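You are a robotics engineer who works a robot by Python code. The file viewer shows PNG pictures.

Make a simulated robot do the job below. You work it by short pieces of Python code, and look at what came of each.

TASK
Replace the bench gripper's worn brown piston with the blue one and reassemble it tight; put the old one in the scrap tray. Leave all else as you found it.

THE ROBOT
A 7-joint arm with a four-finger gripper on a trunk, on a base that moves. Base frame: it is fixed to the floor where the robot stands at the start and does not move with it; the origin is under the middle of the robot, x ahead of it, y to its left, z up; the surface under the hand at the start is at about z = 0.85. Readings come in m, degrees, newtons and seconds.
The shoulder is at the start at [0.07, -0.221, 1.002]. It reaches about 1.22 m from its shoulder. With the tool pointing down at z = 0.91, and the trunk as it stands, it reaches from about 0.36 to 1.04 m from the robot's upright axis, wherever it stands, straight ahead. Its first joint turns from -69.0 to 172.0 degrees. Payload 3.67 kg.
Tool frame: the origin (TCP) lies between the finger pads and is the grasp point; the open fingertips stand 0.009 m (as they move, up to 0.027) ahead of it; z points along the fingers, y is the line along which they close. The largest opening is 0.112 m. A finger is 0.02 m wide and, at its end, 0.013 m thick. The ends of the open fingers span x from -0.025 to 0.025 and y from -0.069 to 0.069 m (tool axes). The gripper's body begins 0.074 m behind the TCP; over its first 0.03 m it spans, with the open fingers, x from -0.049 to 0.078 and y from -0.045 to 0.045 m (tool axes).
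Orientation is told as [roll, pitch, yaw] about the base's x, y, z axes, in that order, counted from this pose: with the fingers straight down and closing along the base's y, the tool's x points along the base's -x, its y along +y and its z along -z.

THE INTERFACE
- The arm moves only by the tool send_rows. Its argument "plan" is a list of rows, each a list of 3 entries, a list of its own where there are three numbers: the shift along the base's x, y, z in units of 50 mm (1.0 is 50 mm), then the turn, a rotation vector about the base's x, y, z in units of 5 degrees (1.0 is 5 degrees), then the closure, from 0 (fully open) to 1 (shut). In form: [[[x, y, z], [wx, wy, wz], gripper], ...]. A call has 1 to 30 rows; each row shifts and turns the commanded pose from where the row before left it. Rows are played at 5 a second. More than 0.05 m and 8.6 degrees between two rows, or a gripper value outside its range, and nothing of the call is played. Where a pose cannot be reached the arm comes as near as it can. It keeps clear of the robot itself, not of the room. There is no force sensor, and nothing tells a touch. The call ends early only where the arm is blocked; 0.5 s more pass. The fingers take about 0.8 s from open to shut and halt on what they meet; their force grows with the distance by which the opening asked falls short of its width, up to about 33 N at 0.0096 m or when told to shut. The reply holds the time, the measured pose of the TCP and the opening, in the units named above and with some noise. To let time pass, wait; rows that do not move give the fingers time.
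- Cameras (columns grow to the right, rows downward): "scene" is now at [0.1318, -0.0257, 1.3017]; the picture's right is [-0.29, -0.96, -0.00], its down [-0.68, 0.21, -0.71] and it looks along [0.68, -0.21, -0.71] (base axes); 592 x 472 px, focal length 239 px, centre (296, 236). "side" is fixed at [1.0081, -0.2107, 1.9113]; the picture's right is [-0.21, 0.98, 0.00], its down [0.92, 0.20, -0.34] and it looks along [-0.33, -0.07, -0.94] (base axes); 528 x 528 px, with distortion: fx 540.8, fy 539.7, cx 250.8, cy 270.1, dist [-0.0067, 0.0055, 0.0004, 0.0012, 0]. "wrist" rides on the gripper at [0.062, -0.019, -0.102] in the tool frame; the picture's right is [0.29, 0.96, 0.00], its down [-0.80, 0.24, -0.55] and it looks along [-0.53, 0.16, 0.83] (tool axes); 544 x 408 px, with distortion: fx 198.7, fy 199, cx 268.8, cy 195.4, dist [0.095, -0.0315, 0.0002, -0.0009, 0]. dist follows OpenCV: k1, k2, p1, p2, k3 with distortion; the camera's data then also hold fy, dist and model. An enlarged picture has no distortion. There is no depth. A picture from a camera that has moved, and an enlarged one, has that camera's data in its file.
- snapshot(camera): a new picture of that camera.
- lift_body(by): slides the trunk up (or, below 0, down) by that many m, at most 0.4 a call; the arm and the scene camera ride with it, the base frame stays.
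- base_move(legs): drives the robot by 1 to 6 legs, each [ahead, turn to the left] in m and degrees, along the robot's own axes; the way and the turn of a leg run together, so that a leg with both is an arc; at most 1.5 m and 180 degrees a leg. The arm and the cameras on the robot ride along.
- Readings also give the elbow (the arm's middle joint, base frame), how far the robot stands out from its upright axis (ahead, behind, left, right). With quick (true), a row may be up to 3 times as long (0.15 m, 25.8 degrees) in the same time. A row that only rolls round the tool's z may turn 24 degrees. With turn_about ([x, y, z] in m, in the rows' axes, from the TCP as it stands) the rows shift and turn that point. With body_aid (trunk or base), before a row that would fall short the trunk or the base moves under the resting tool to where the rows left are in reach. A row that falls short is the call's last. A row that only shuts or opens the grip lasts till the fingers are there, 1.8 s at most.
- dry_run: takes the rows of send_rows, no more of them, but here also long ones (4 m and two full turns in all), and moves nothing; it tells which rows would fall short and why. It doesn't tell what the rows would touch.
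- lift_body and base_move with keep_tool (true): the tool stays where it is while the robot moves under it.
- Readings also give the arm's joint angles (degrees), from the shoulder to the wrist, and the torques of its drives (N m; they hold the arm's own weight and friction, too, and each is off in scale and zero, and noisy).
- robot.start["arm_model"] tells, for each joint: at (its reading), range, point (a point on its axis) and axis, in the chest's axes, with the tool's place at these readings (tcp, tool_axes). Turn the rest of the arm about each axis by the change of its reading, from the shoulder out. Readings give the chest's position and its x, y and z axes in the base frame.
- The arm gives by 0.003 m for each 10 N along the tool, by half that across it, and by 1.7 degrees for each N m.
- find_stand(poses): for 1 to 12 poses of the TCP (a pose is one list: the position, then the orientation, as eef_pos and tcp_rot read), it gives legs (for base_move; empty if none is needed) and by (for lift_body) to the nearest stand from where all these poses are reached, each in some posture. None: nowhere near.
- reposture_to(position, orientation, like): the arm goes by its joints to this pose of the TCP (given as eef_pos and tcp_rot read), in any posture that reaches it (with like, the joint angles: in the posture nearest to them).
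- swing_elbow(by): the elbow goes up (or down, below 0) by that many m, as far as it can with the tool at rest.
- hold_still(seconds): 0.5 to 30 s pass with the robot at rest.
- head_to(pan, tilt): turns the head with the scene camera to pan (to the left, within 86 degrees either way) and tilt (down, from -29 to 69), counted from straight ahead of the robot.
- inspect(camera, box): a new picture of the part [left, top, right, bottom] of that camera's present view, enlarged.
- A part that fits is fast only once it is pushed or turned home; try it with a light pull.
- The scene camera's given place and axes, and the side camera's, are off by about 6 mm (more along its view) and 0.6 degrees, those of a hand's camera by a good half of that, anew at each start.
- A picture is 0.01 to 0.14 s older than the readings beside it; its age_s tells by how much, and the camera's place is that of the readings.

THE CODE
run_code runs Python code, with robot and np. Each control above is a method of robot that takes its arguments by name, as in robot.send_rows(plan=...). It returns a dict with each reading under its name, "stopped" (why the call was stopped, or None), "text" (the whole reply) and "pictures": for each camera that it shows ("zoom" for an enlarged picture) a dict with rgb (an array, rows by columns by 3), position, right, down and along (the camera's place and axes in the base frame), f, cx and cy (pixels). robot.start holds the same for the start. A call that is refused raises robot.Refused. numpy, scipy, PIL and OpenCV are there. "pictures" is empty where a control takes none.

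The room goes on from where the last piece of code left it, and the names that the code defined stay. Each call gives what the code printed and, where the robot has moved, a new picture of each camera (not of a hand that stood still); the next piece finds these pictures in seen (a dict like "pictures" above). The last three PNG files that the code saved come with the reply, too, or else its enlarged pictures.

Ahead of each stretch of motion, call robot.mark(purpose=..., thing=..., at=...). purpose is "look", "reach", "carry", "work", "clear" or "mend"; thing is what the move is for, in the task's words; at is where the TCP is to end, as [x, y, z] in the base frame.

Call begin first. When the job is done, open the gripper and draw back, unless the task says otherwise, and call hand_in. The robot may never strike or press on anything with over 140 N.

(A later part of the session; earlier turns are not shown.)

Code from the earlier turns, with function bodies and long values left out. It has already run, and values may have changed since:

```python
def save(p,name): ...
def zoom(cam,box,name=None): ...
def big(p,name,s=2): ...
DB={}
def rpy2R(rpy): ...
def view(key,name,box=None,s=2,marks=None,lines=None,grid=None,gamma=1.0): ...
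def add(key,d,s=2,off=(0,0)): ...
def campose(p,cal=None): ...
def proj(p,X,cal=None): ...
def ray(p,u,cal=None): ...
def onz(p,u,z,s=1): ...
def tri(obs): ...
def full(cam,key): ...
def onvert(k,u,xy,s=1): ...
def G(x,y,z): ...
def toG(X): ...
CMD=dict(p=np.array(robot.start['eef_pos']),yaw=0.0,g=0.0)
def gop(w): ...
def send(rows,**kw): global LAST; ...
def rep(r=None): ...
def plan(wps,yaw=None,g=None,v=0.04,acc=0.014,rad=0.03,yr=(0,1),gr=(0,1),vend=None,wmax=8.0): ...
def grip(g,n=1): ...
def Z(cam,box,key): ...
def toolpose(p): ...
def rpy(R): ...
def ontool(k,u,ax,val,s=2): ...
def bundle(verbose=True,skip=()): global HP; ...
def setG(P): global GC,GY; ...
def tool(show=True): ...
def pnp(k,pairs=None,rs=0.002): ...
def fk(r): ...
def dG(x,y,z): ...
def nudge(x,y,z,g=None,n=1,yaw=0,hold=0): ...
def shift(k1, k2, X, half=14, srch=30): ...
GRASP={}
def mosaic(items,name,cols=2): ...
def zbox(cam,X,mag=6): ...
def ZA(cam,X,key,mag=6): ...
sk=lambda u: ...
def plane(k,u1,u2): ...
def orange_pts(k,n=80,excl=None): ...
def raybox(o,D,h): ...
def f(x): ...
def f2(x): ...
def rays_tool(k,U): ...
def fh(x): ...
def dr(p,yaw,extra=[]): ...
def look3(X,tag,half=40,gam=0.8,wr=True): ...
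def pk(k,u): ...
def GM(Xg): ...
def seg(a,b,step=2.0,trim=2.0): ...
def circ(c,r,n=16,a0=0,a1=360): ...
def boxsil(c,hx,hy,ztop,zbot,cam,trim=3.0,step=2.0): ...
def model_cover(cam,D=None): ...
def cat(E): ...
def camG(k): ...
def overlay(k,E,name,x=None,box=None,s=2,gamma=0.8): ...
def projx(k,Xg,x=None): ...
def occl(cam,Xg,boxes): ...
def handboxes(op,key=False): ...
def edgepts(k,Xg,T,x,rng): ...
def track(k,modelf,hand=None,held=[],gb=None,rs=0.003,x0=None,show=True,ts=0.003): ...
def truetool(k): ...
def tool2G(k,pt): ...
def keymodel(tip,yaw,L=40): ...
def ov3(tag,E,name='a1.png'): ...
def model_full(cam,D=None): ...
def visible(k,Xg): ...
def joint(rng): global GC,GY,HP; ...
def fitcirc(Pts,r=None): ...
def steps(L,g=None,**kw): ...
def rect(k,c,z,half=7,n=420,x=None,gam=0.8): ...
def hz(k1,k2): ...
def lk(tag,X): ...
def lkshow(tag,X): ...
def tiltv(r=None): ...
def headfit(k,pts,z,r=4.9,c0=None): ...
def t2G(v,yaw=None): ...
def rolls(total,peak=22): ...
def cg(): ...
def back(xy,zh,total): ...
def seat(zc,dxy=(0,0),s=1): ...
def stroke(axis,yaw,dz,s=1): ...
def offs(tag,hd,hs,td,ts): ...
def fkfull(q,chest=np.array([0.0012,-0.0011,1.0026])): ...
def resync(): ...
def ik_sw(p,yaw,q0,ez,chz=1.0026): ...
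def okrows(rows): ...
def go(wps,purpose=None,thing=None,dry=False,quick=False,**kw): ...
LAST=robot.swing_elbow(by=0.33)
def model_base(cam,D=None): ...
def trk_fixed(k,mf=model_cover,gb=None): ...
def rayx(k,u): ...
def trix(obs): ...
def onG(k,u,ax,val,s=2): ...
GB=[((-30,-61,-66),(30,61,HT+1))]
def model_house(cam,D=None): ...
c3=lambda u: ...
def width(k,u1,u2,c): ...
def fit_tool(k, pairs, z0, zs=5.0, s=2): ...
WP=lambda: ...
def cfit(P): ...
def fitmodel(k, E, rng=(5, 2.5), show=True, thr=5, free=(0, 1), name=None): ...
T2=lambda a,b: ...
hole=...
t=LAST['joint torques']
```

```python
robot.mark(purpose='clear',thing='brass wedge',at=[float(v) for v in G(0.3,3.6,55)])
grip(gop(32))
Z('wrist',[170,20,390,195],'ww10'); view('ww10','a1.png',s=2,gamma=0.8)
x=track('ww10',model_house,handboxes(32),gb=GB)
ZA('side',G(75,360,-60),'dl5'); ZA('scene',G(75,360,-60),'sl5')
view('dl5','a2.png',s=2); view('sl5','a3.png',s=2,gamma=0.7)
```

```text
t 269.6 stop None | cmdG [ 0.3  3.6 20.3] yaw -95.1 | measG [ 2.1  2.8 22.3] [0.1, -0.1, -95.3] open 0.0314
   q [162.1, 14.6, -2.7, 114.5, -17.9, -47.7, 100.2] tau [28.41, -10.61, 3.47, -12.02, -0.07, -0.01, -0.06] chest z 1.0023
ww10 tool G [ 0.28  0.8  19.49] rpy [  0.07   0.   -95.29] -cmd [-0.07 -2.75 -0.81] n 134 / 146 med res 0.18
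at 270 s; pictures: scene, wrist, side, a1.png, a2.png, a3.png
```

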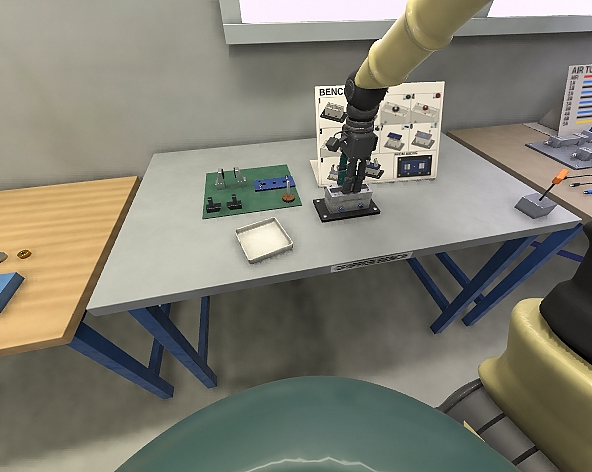

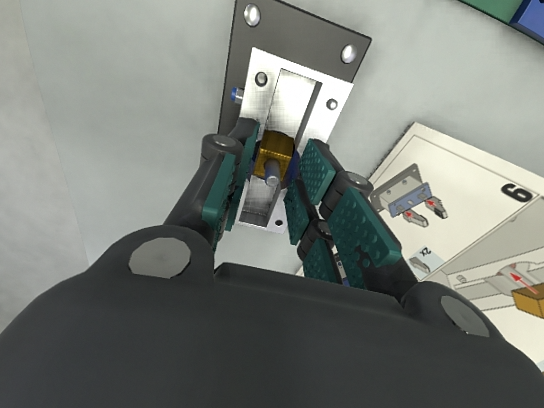

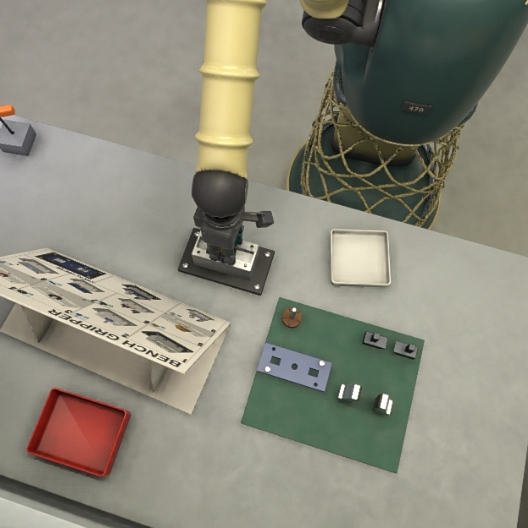

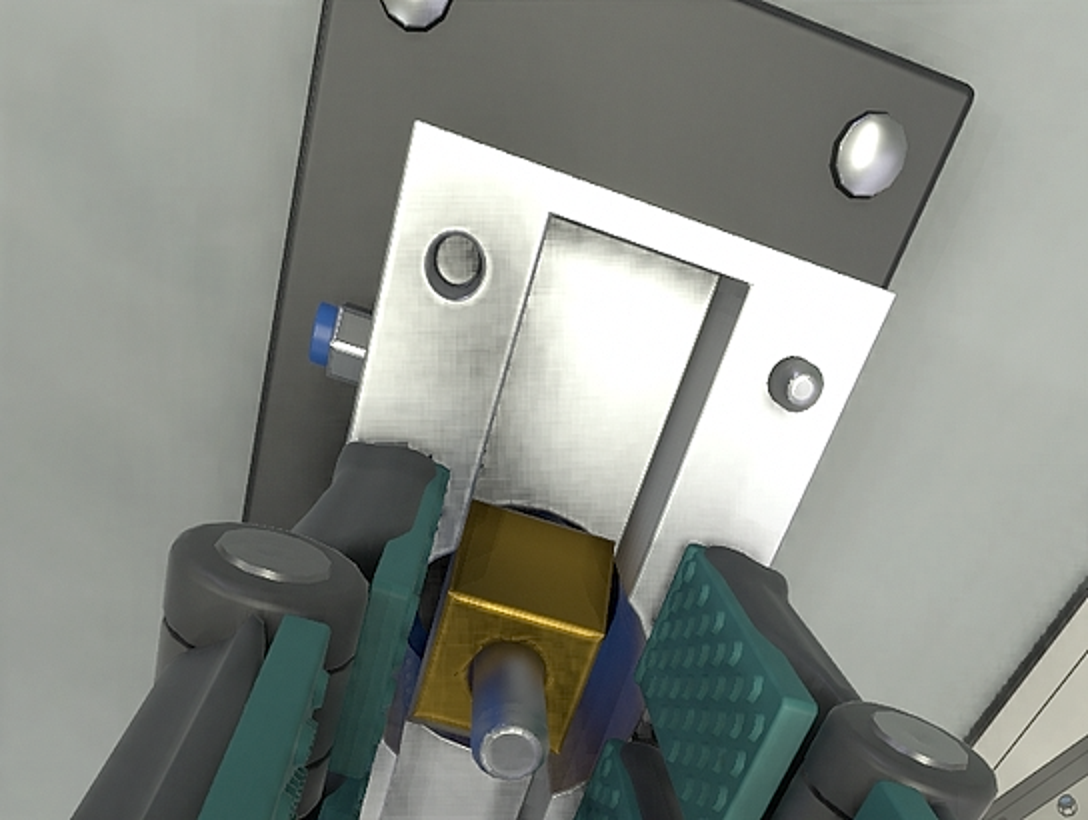

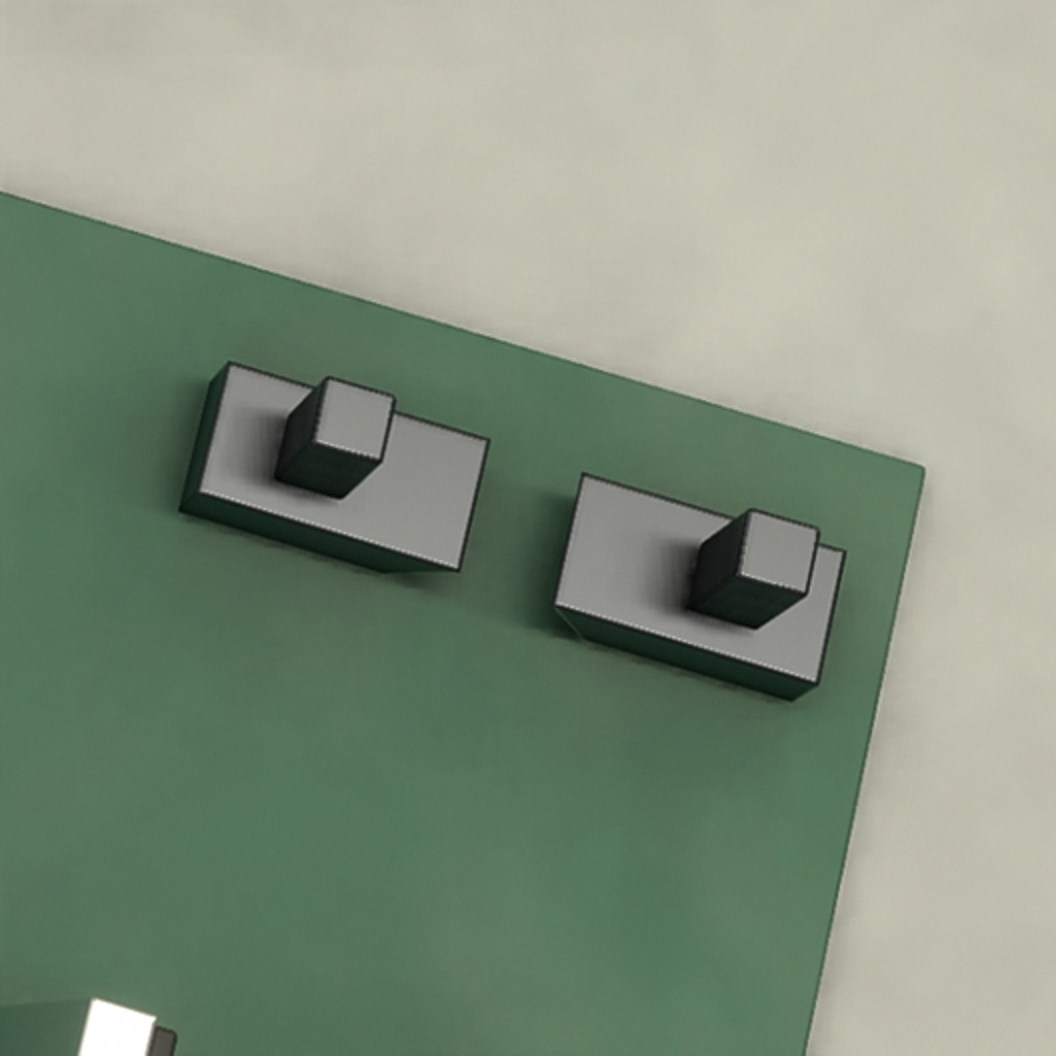

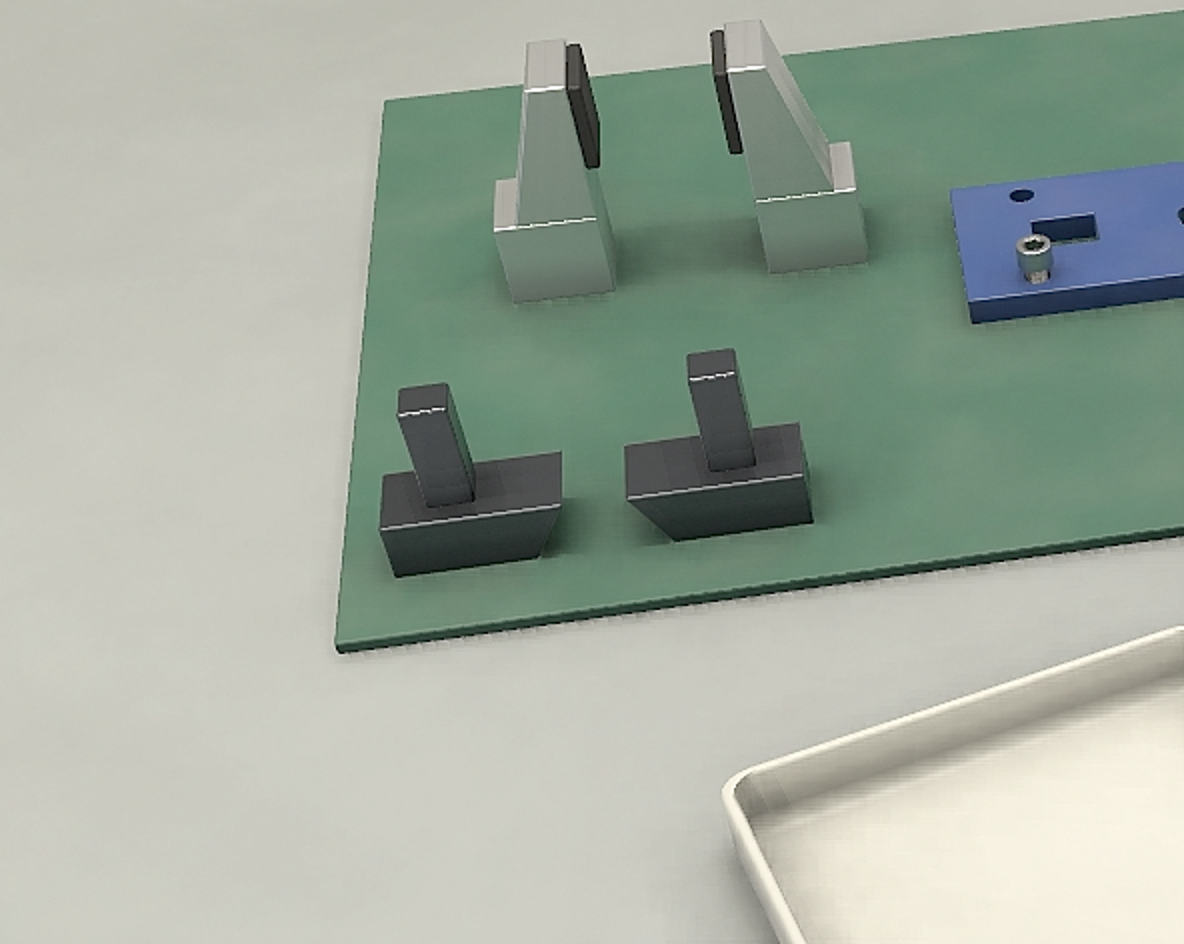

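```python
for z in (-8.7,): print([np.round(onG('ww10',u,2,z),2) for u in [(449,593),(604,635),(557,752),(414,717)]])
T2=lambda a,b: np.round(trix([('dl5',np.array(a)/2),('sl5',np.array(b)/2)]),2)
# slide R body top corners: (-x,-y),(-x,+y),(+x,+y),(+x,-y)
print('R body',T2((230,362),(805,474)),T2((490,438),(627,498)),T2((460,571),(625,446)),T2((201,492),(800,424)))
print('R post',T2((326,376),(737,375)),T2((396,396),(690,379)),T2((382,460),(688,354)),T2((314,440),(735,349)))
print('L body',T2((583,473),(561,505)),T2((846,550),(381,529)),T2((819,684),(383,477)),T2((555,605),(562,452)))
print('L post',T2((749,508),(446,409)),T2((820,529),(398,415)),T2((806,594),(399,389)),T2((737,572),(446,383)))
print('R bottom',onG('sl5',(813,522),0,63.5),onG('sl5',(676,541),0,63.5))
mosaic([('wr2',None,1,0.7),('wr3',None,1,0.7),('wl2',None,1,0.7),('wl3',None,1,0.7)],'a1.png')
for k in ('wr2','wr3','wl2','wl3'): print(k,DB[k]['f'],DB[k]['cx'],DB[k]['cy'],DB[k]['rgb'].shape, toG(DB[k]['cmd']['p']))
```

```text
[array([-11.58,   9.84,  -8.7 ]), array([10.83, 10.1 , -8.7 ]), array([10.5 , -9.55, -8.7 ]), array([-11.57,  -9.92,  -8.7 ])]
R body [ 62.65 307.78 -60.24] [ 62.42 351.17 -60.17] [ 85.05 351.43 -60.77] [ 84.85 308.1  -60.83]
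R post [ 68.38 319.06 -32.5 ] [ 68.41 330.25 -31.94] [ 79.13 330.42 -31.94] [ 79.12 319.28 -32.18]
L body [ 63.5  367.03 -60.44] [ 63.32 410.15 -60.28] [ 85.76 410.69 -61.1 ] [ 85.95 367.12 -60.7 ]
L post [ 69.35 387.67 -32.28] [ 69.34 398.92 -32.22] [ 80.14 399.   -32.22] [ 79.97 387.91 -32.08]
R bottom [ 63.5    308.5355 -75.9604] [ 63.5    342.7407 -76.0627]
wr2 327.7 254.4 304.1 (410, 544, 3) [  0.  -50.5  28.3]
wr3 327.7 254.4 304.1 (410, 544, 3) [  0.  -50.5  56.3]
wl2 327.7 254.4 304.1 (410, 544, 3) [ 0.3 52.6 27.5]
wl3 327.7 254.4 304.1 (410, 544, 3) [ 0.3 52.6 55.5]
at 270 s; pictures: a1.png
```

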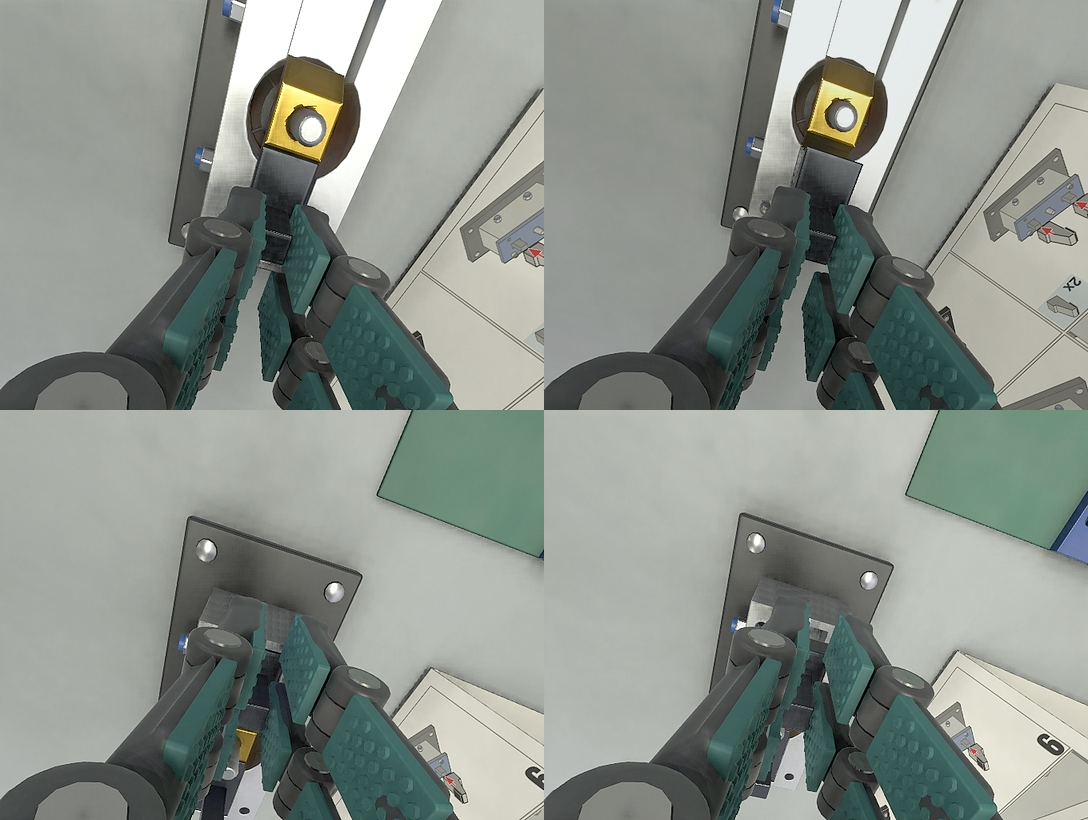

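```python
go([G(0.3,3.6,62),G(74.2,313.5,48),G(74.2,313.5,-20)],'reach','first black slide',v=0.04,acc=0.012,rad=0.025,g=gop(28),gr=(0.3,0.7))
Z('wrist',[200,70,360,190],'wr5'); view('wr5','a1.png',s=2,gamma=0.6)
```

```text
t 273.0 stop None | cmdG [ 74.2 313.5 -20. ] yaw -95.1 | measG [ 75.  315.1 -19.5] [-0.2, 0.0, -95.1] open 0.0284
   q [147.7, -5.8, 16.1, 98.6, -5.1, -49.2, 115.2] tau [37.26, 8.46, 0.58, -13.01, 0.03, 0.0, -0.05] chest z 1.0015
at 273 s; pictures: scene, wrist, side, a1.png
```

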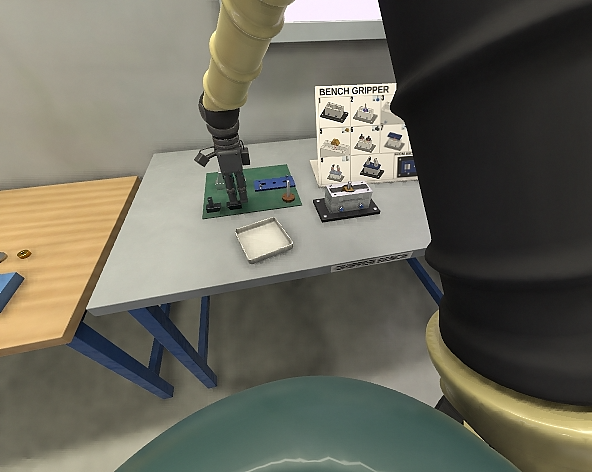

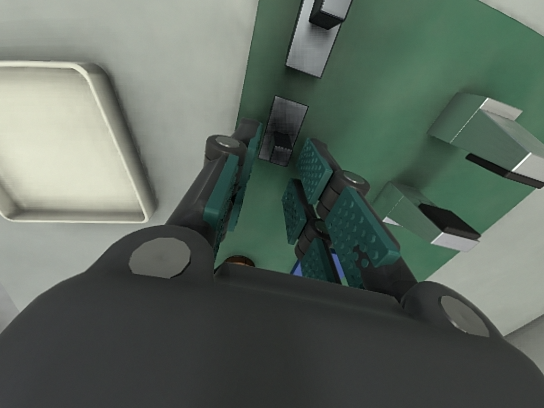

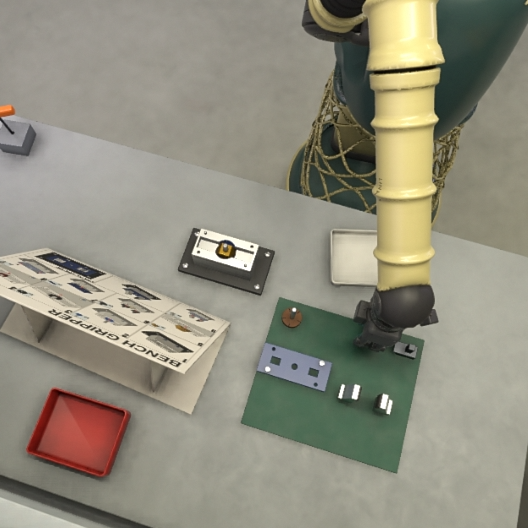

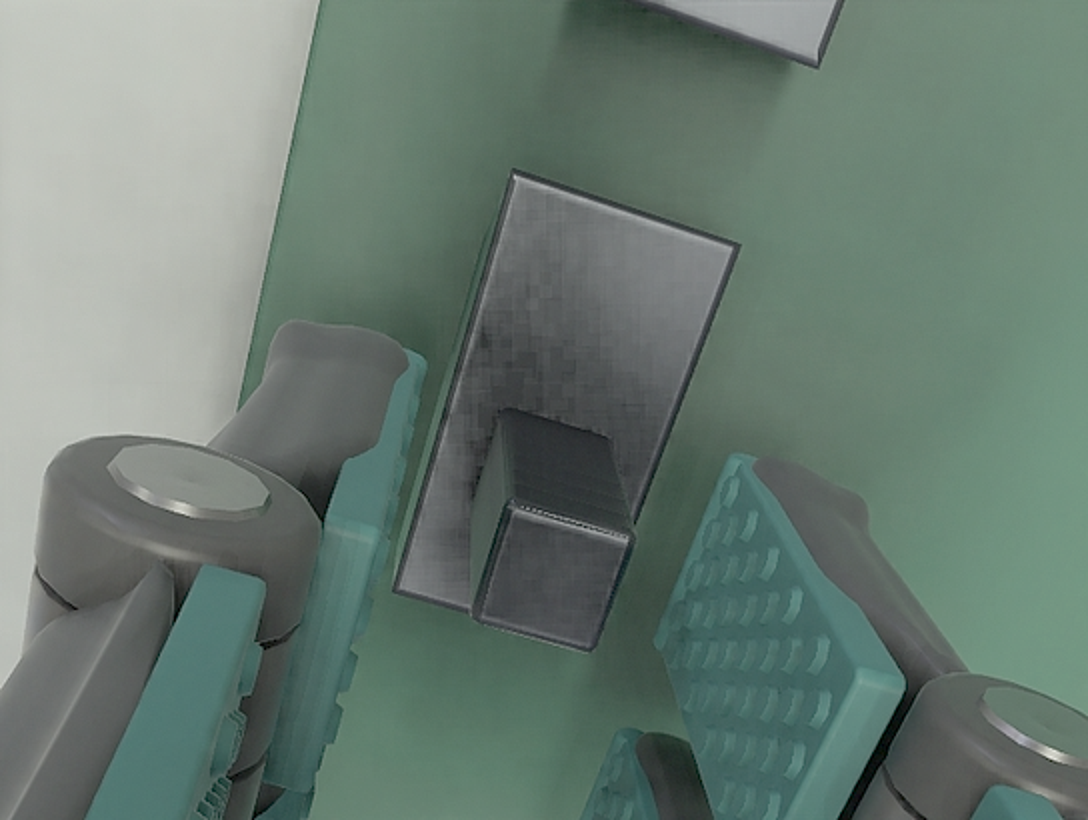

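```python
SLP=lambda s:dict(b=[(-11.4,s*26.7,-28.5),(11.4,s*26.7,-28.5),(-11.4,-s*17,-28.5),(11.4,-s*17,-28.5)],p=[(-5.6,5.6,0),(5.6,5.6,0),(5.6,-5.6,0),(-5.6,-5.6,0)])
m=SLP(1)
pairs=list(zip([(513,169),(741,243),(393,592)],m['b'][:3]))+list(zip([(511,502),(633,535),(594,650),(476,619)],m['p']))
xs=fit_tool('wr5',pairs,12,zs=3)
print([np.round(ontool('wr5',u,2,xs[2]+28.5),2) for u,_ in pairs[:3]]); print([np.round(ontool('wr5',u,2,xs[2]),2) for u,_ in pairs[3:]])
```

```text
wr5 origin in tool [13.88  0.42 12.58] yaw 0.35 rms 0.68
[array([ 40.53, -11.05,  41.08]), array([40.71, 11.84, 41.08]), array([ -3.39, -10.9 ,  41.08])]
[array([19.35, -5.26, 12.58]), array([19.59,  5.66, 12.58]), array([ 8.42,  6.08, 12.58]), array([ 8.25, -5.  , 12.58])]
at 273 s; pictures: none, as the robot has not moved
```

```python
steps([(0.1,0,-2.5),(0,0,-1.7)],g=gop(22))
grip(1.0)
GRASP['slideR2']=CMD['p'].copy()
Z('wrist',[200,70,360,190],'wr6'); view('wr6','a1.png',s=2,gamma=0.6)
if 0.008<LAST['opening']<0.014:
    go([G(74.3,313.5,55),G(30,120,84),G(0.2,-49,84),G(0.2,-49,49)],'carry','first black slide',v=0.04,acc=0.011,rad=0.025)
    Z('wrist',[170,20,390,195],'wr7'); view('wr7','a2.png',s=2,gamma=0.7)
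    x=track('wr7',model_house,handboxes(11),gb=GB,held=[((-4,-12,36),(42,12,54))])
    ZA('side',G(0,-20,0),'dr7'); view('dr7','a3.png',s=2,gamma=0.7)
    ZA('scene',G(0,0,0),'sr7')
```

```text
t 273.7 stop None | cmdG [ 74.3 313.5 -24.2] yaw -95.1 | measG [ 76.5 313.8 -22.9] [-0.3, 0.0, -95.1] open 0.0216
   q [147.4, -5.8, 16.0, 98.6, -5.1, -48.8, 115.1] tau [37.46, 8.48, 0.41, -12.96, 0.0, 0.06, -0.03] chest z 1.0015
t 274.3 stop None | cmdG [ 74.3 313.5 -24.2] yaw -95.1 | measG [ 76.4 313.7 -23.2] [-0.3, 0.0, -95.1] open 0.012
   q [147.3, -5.8, 16.0, 98.6, -5.1, -48.8, 115.1] tau [37.49, 9.43, 0.49, -13.14, -0.08, 0.11, -0.06] chest z 1.0015
t 277.9 stop None | cmdG [  0.2 -49.   49. ] yaw -95.1 | measG [  2.5 -50.6  49.9] [-0.3, 0.0, -95.1] open 0.012
   q [164.8, 17.9, -6.1, 111.9, -19.9, -52.4, 96.8] tau [27.59, -15.1, 4.71, -13.3, 0.0, -0.08, 0.03] chest z 1.0014
wr7 tool G [  0.88 -51.35  48.24] rpy [ -0.21  -0.13 -95.28] -cmd [ 0.68 -2.35 -0.76] n 178 / 191 med res 0.2
at 278 s; pictures: scene, wrist, side, a1.png, a2.png, a3.png
```

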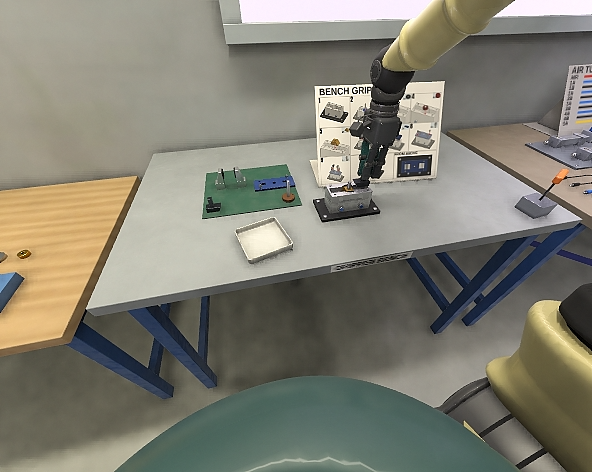

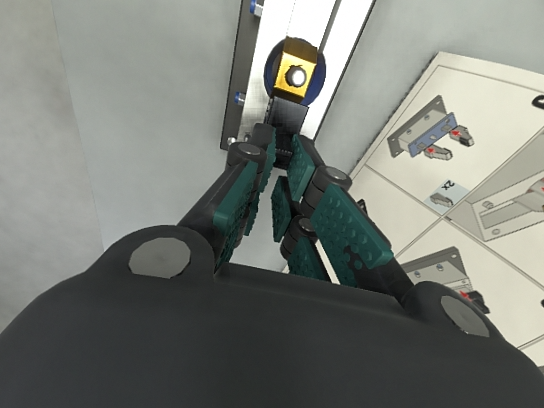

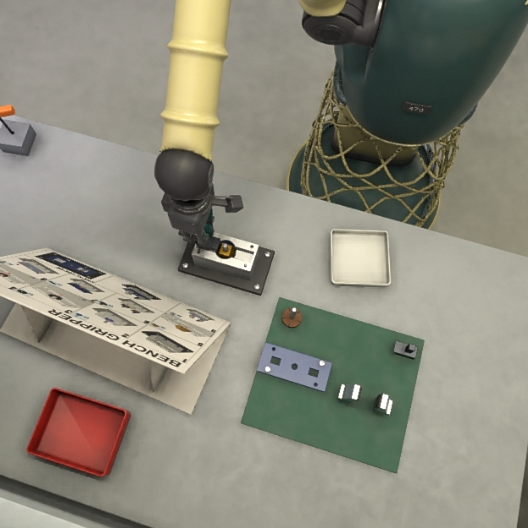

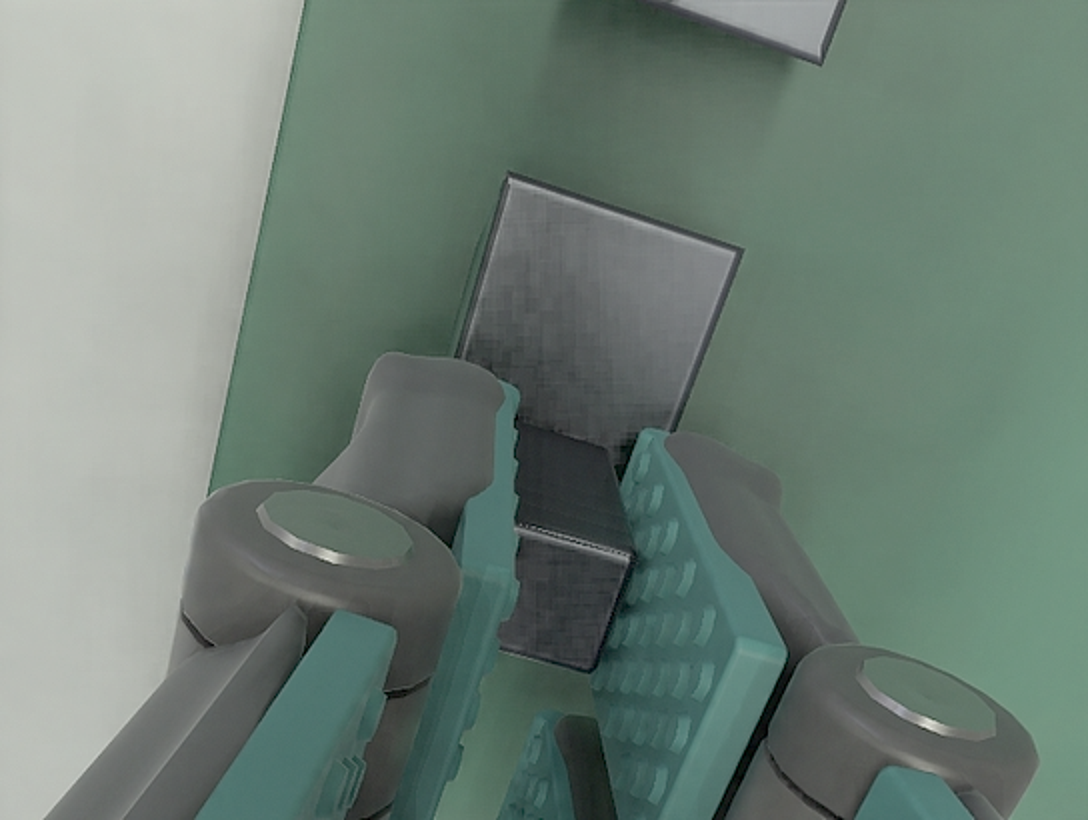

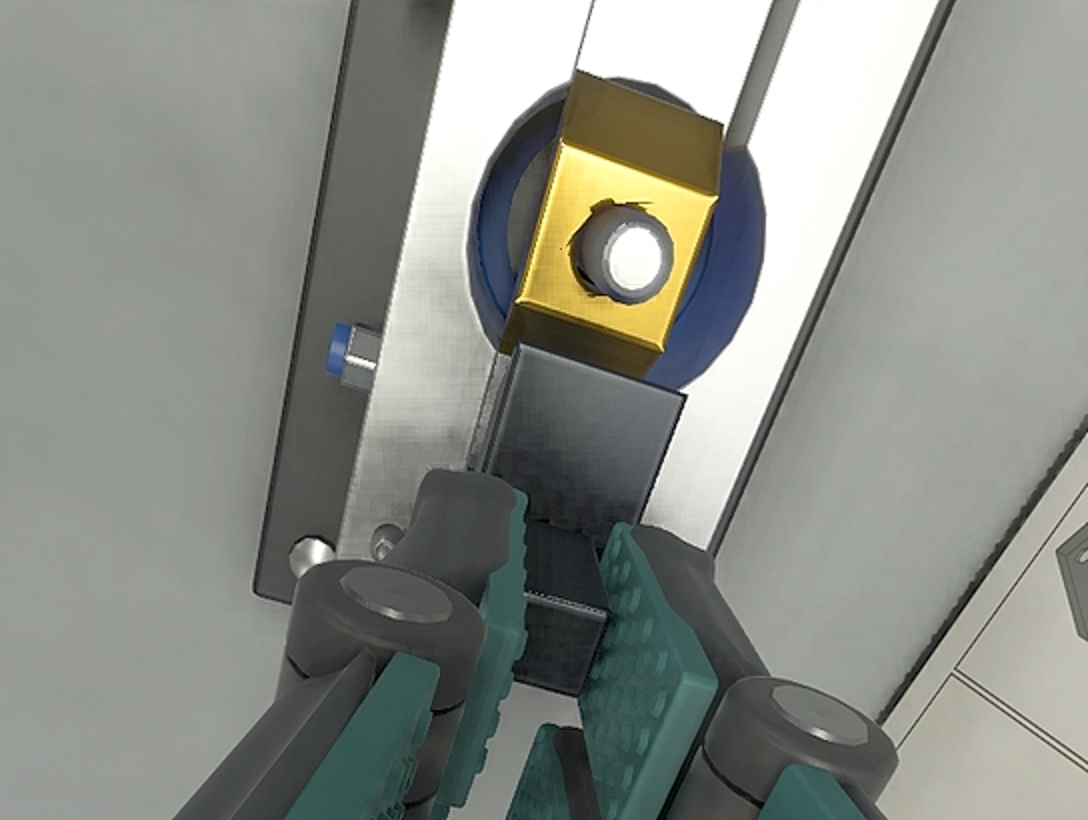

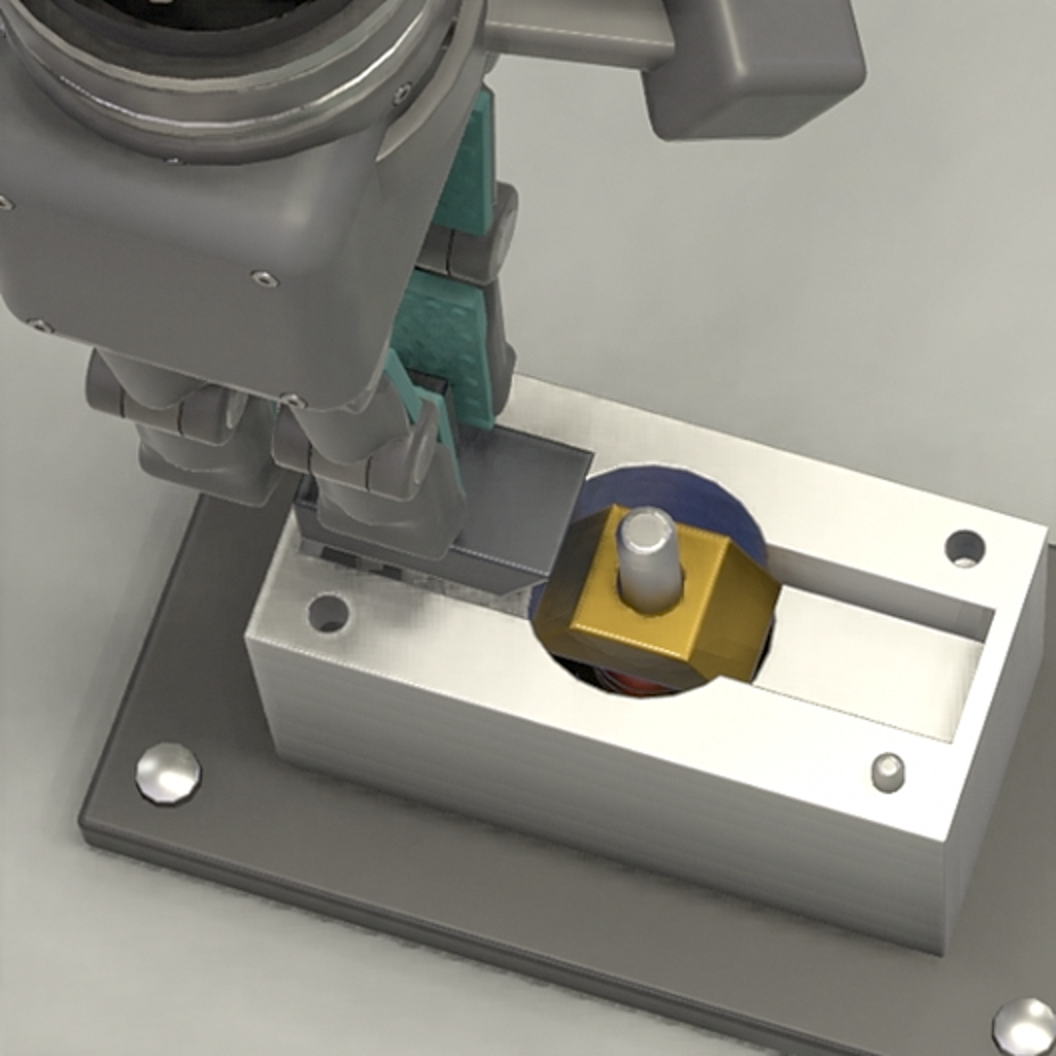

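```python
pairs=[((508,171),m['b'][0]),((744,249),m['b'][1]),((634,555),(5.7,5.6,0)),((594,672),(5.7,-5.6,0))]
xs=fit_tool('wr6',pairs,8.6,zs=1)
pairs=[((519,342),m['b'][0]),((686,394),m['b'][1])]
print([np.round(ontool('wr7',u,2,xs[2]+28.5),2) for u,_ in pairs])
for q in m['b']:
    c,s_=np.cos(xs[3]),np.sin(xs[3]); print(np.round(tool2G('wr7',(xs[0]+s_*q[0]+c*q[1],xs[1]+c*q[0]-s_*q[1],xs[2]-q[2])),2))
trk_fixed('dr7',model_house,GB)
print([np.round(onG('dr7',u,2,11.2),2) for u in [(594,453),(554,577),(297,506)]])
print('wedge',[np.round(onG('wr7',u,2,-8.7),2) for u in [(561,141),(718,197),(663,351),(516,301)]])
```

```text
wr6 origin in tool [14.07 -0.23  7.71] yaw 0.15 rms 0.71
[array([ 40.4 , -11.66,  36.21]), array([40.81, 10.98, 36.21])]
[-10.82 -10.65  11.98]
[ 11.98 -10.67  11.9 ]
[-10.86 -54.35  12.08]
[ 11.94 -54.37  12.  ]
dr7 [-0.13 -0.03 -0.08] [ 0. -0.  0.] 308 363 0.29
[array([-11.46, -12.09,  11.2 ]), array([ 10.87, -11.46,  11.2 ]), array([ 11.48, -54.7 ,  11.2 ])]
wedge [array([-11.46,  11.1 ,  -8.7 ]), array([10.94, 11.24, -8.7 ]), array([10.95, -8.57, -8.7 ]), array([-11.58,  -8.5 ,  -8.7 ])]
at 278 s; pictures: none, as the robot has not moved
```

```python
print('wedge side',[np.round(onG('dr7',u,2,-8.7),2) for u in [(616,506),(729,538),(689,659),(570,627)]])
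for a,b in zip([(616,506),(729,538),(689,659),(570,627)],[(516,301),(561,141),(718,197),(663,351)]): print(np.round(trix([('dr7',np.array(a)/2),('wr7',np.array(b)/2)]),2))
print('rod',np.round(trix([('dr7',np.array((647,529))/2),('wr7',np.array((637,257))/2)]),2))
print('slide',np.round(trix([('dr7',np.array((594,453))/2),('wr7',np.array((519,342))/2)]),2),np.round(trix([('dr7',np.array((554,577))/2),('wr7',np.array((686,394))/2)]),2))
trk_fixed('sr7',model_house,GB)
overlay('wr7',model_house(camG('wr7')),'a1.png',x=DB['wr7']['x']); view('sr7','a2.png',box=[200,150,450,320],s=4,gamma=0.7); overlay('dr7',model_house(camG('dr7')),'a3.png',x=DB['dr7']['x'])
```

```text
wedge side [array([-11.32,  -9.24,  -8.7 ]), array([-11.44,  10.18,  -8.7 ]), array([10.69, 10.47, -8.7 ]), array([11.14, -9.74, -8.7 ])]
[-11.49  -8.9   -9.  ]
[-11.32  10.68  -7.94]
[10.89 10.9  -7.87]
[11.06 -9.16 -8.73]
rod [-0.11  1.44 15.12]
slide [-10.77 -11.31  13.06] [ 11.6  -10.8   13.26]
sr7 [-0.17 -0.02  0.12] [ 0.  0. -0.] 371 429 0.31
at 278 s; pictures: a1.png, a2.png, a3.png
```

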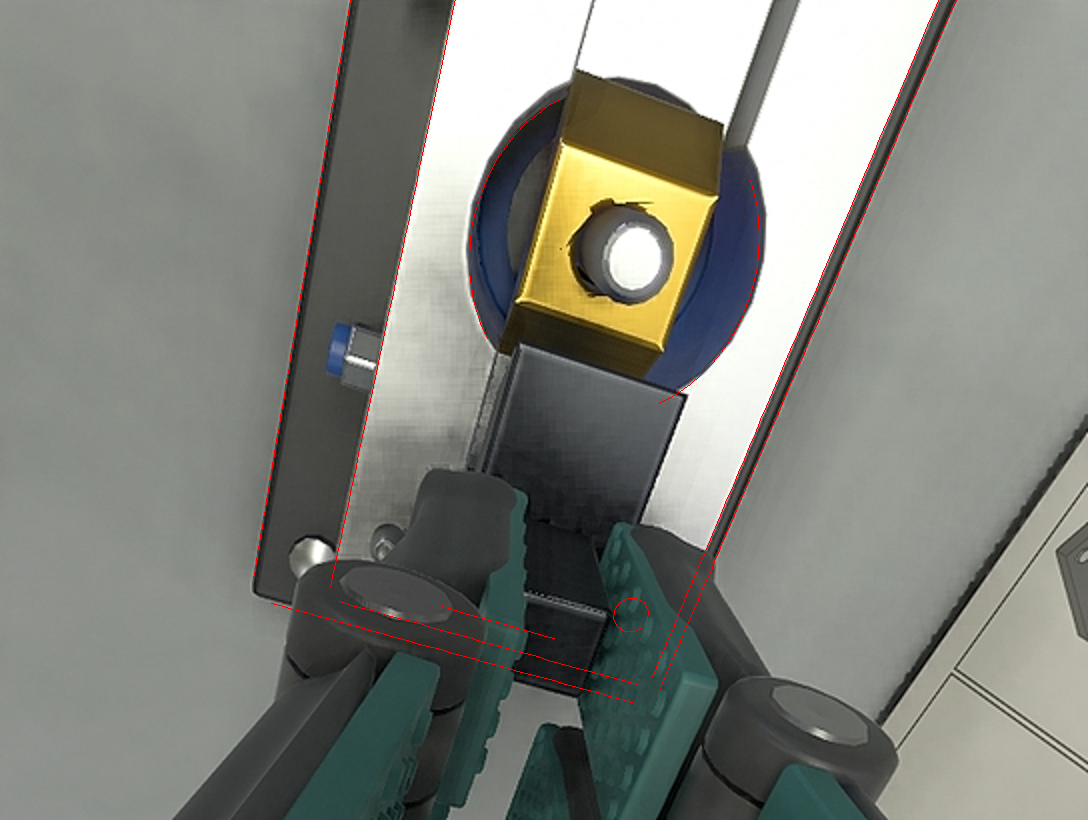

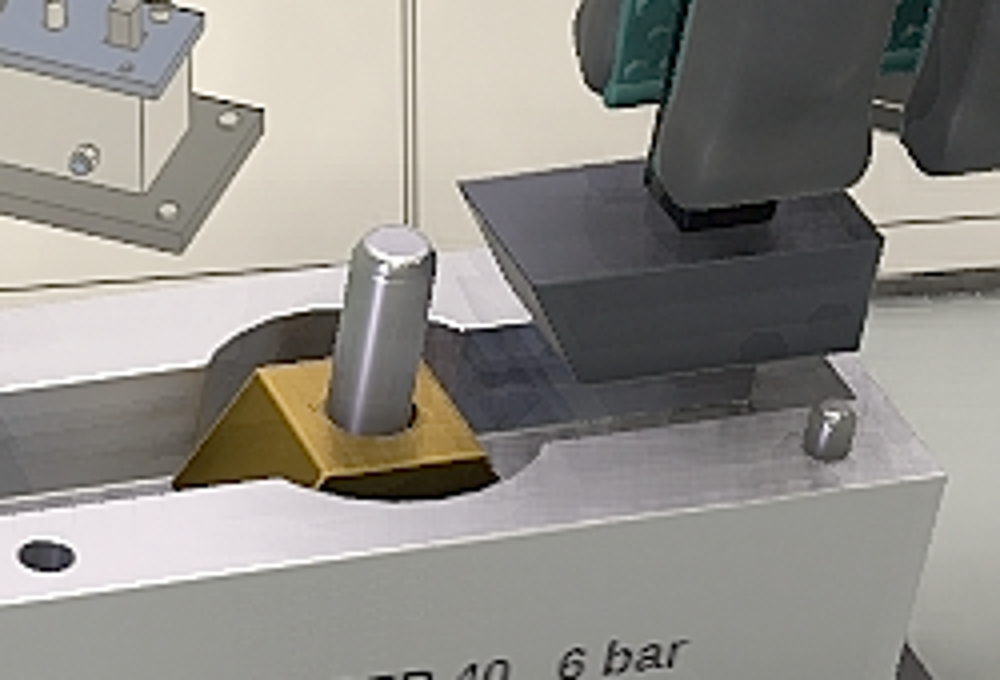

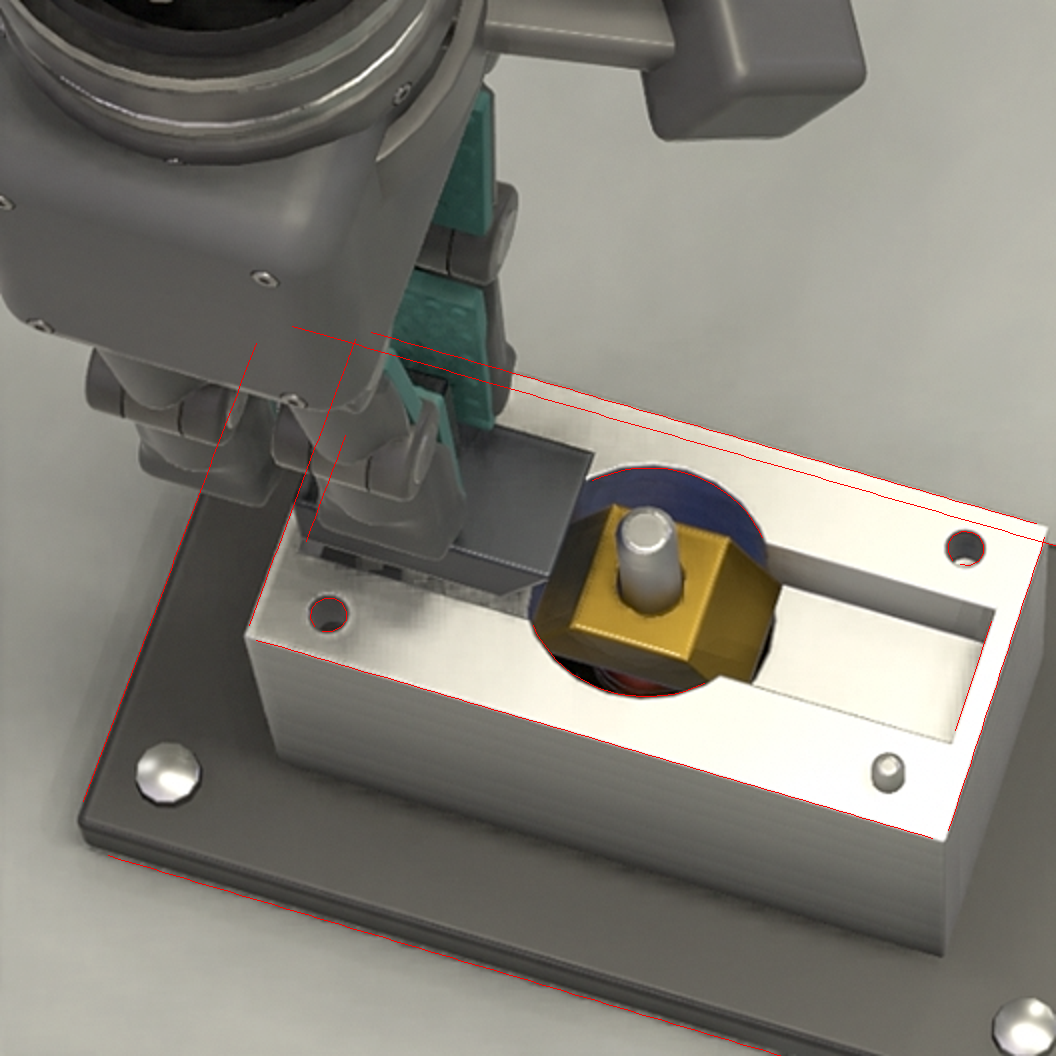

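```python
robot.mark(purpose='carry',thing='first black slide',at=[float(v) for v in G(-0.1,-48.3,27.4)])
steps([(-0.3,0.7,-2),(0,0,-3),(0,0,-3.5)])
t=LAST['joint torques']
if t[0]>25.5 and t[3]<-11.8:
    steps([(0,0,-3.5),(0,0,-4.5),(0,0,-3.5),(0,0,-2)])
Z('wrist',[170,20,390,195],'wr8'); view('wr8','a1.png',s=2,gamma=0.7)
x=track('wr8',model_house,handboxes(11),gb=GB,held=[((-4,-12,36),(42,12,54))])
ZA('scene',G(0,0,0),'sr8');view('sr8','a2.png',box=[200,150,450,320],s=4,gamma=0.7)
```

```text
t 278.7 stop None | cmdG [ -0.1 -48.3  40.5] yaw -95.1 | measG [  2.7 -47.7  41.8] [-0.3, 0.0, -95.1] open 0.012
   q [164.2, 17.7, -6.0, 112.3, -19.8, -51.4, 97.0] tau [27.65, -14.04, 4.72, -13.92, -0.01, 0.18, -0.01] chest z 1.0014
t 279.8 stop None | cmdG [ -0.1 -48.3  27. ] yaw -95.1 | measG [  2.1 -49.5  28.2] [-0.2, 0.1, -95.1] open 0.012
   q [163.3, 18.3, -6.0, 112.9, -20.6, -49.9, 97.5] tau [27.81, -15.34, 4.45, -12.27, -0.05, 0.05, 0.01] chest z 1.0011
wr8 tool G [  0.86 -49.57  26.76] rpy [ -0.33   0.05 -95.34] -cmd [ 0.96 -1.27 -0.24] n 122 / 138 med res 0.13
at 280 s; pictures: scene, wrist, side, a1.png, a2.png
```

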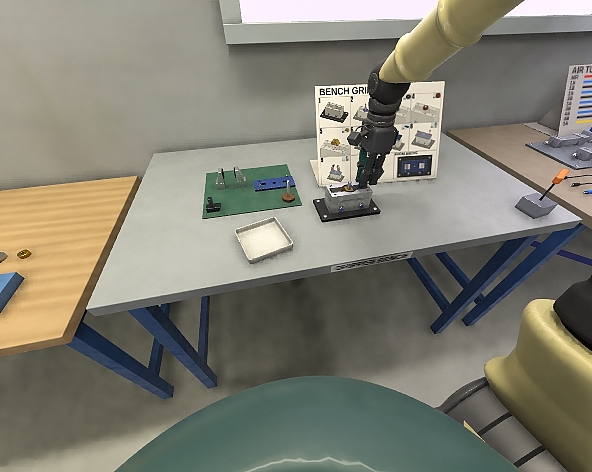

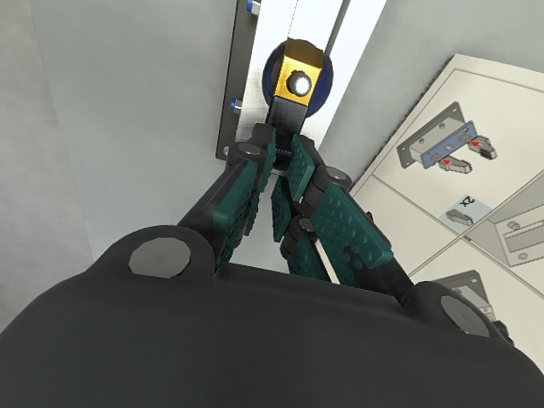

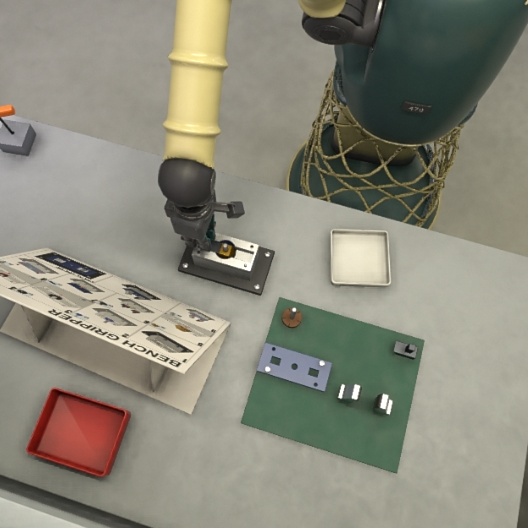

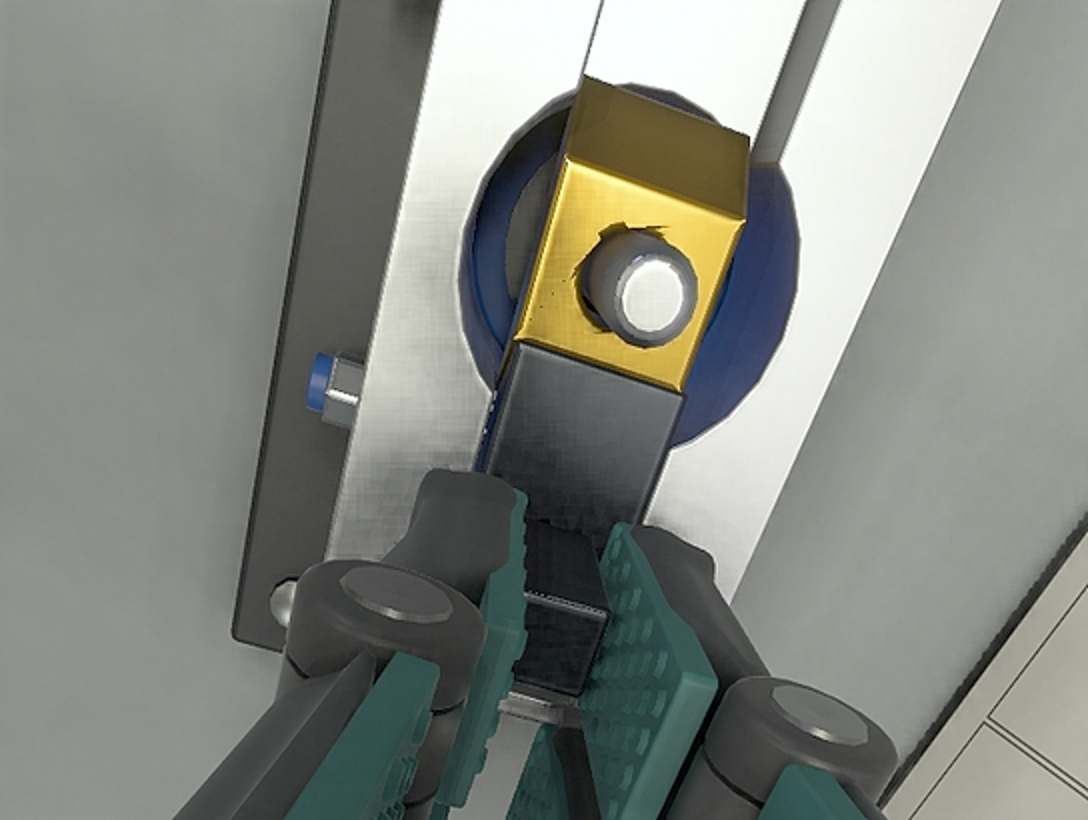

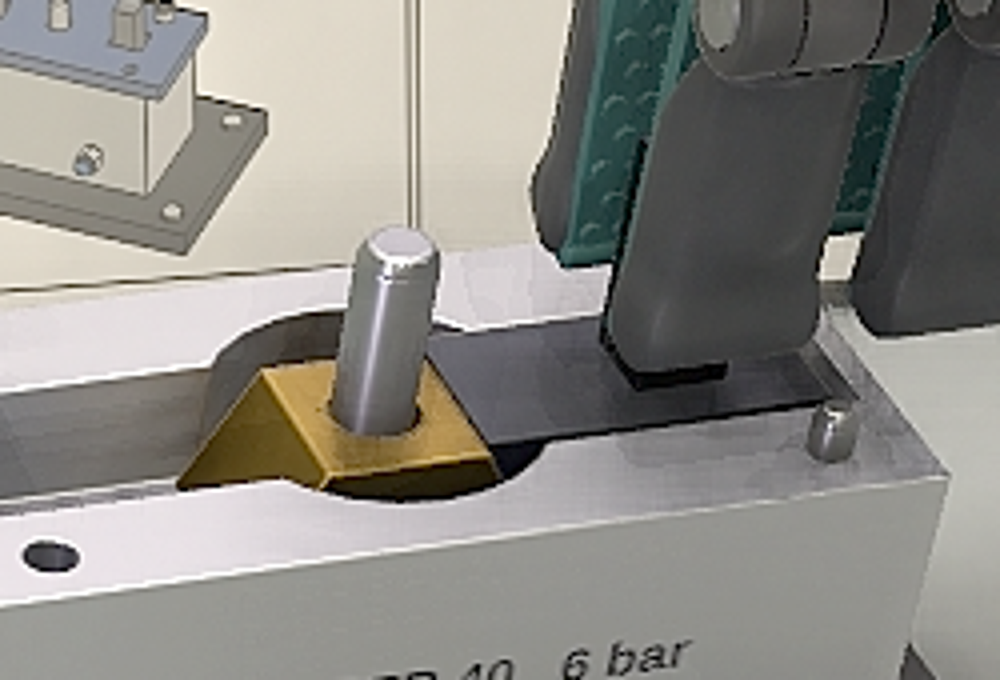

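```python
robot.mark(purpose='clear',thing='first black slide',at=[float(v) for v in G(-0.1,-48.6,65)])
steps([(0,-0.4,0.3)]); grip(gop(26))
go([G(-0.1,-48.7,70),G(75.4,410.4,52),G(75.4,410.4,-20)],'reach','second black slide',v=0.045,acc=0.013,rad=0.022,g=gop(30),gr=(0.3,0.7))
Z('wrist',[190,110,350,230],'wl5'); view('wl5','a1.png',s=2,gamma=0.6)
ZA('side',G(0,0,0),'dl6'); view('dl6','a2.png',s=2,gamma=0.7)
```

```text
t 280.1 stop None | cmdG [ -0.1 -48.7  27.3] yaw -95.1 | measG [  2.3 -49.9  28.2] [-0.3, 0.0, -95.1] open 0.012
   q [163.3, 18.2, -6.0, 112.8, -20.7, -50.0, 97.5] tau [28.22, -14.16, 4.38, -13.02, -0.02, -0.12, -0.07] chest z 1.001
t 280.7 stop None | cmdG [ -0.1 -48.7  27.3] yaw -95.1 | measG [  3.2 -49.8  28.5] [-0.3, 0.0, -95.1] open 0.0265
   q [163.3, 18.2, -6.0, 112.8, -20.6, -50.1, 97.5] tau [27.66, -13.74, 4.19, -12.06, 0.03, 0.04, -0.02] chest z 1.001
t 284.4 stop None | cmdG [ 75.4 410.4 -20. ] yaw -95.1 | measG [ 76.7 412.3 -19.3] [0.2, 0.2, -95.3] open 0.0295
   q [145.7, -12.1, 20.1, 92.0, -2.2, -51.8, 120.0] tau [36.47, 14.04, -0.2, -13.44, 0.01, 0.07, -0.07] chest z 1.0016
at 284 s; pictures: scene, wrist, side, a1.png, a2.png
```

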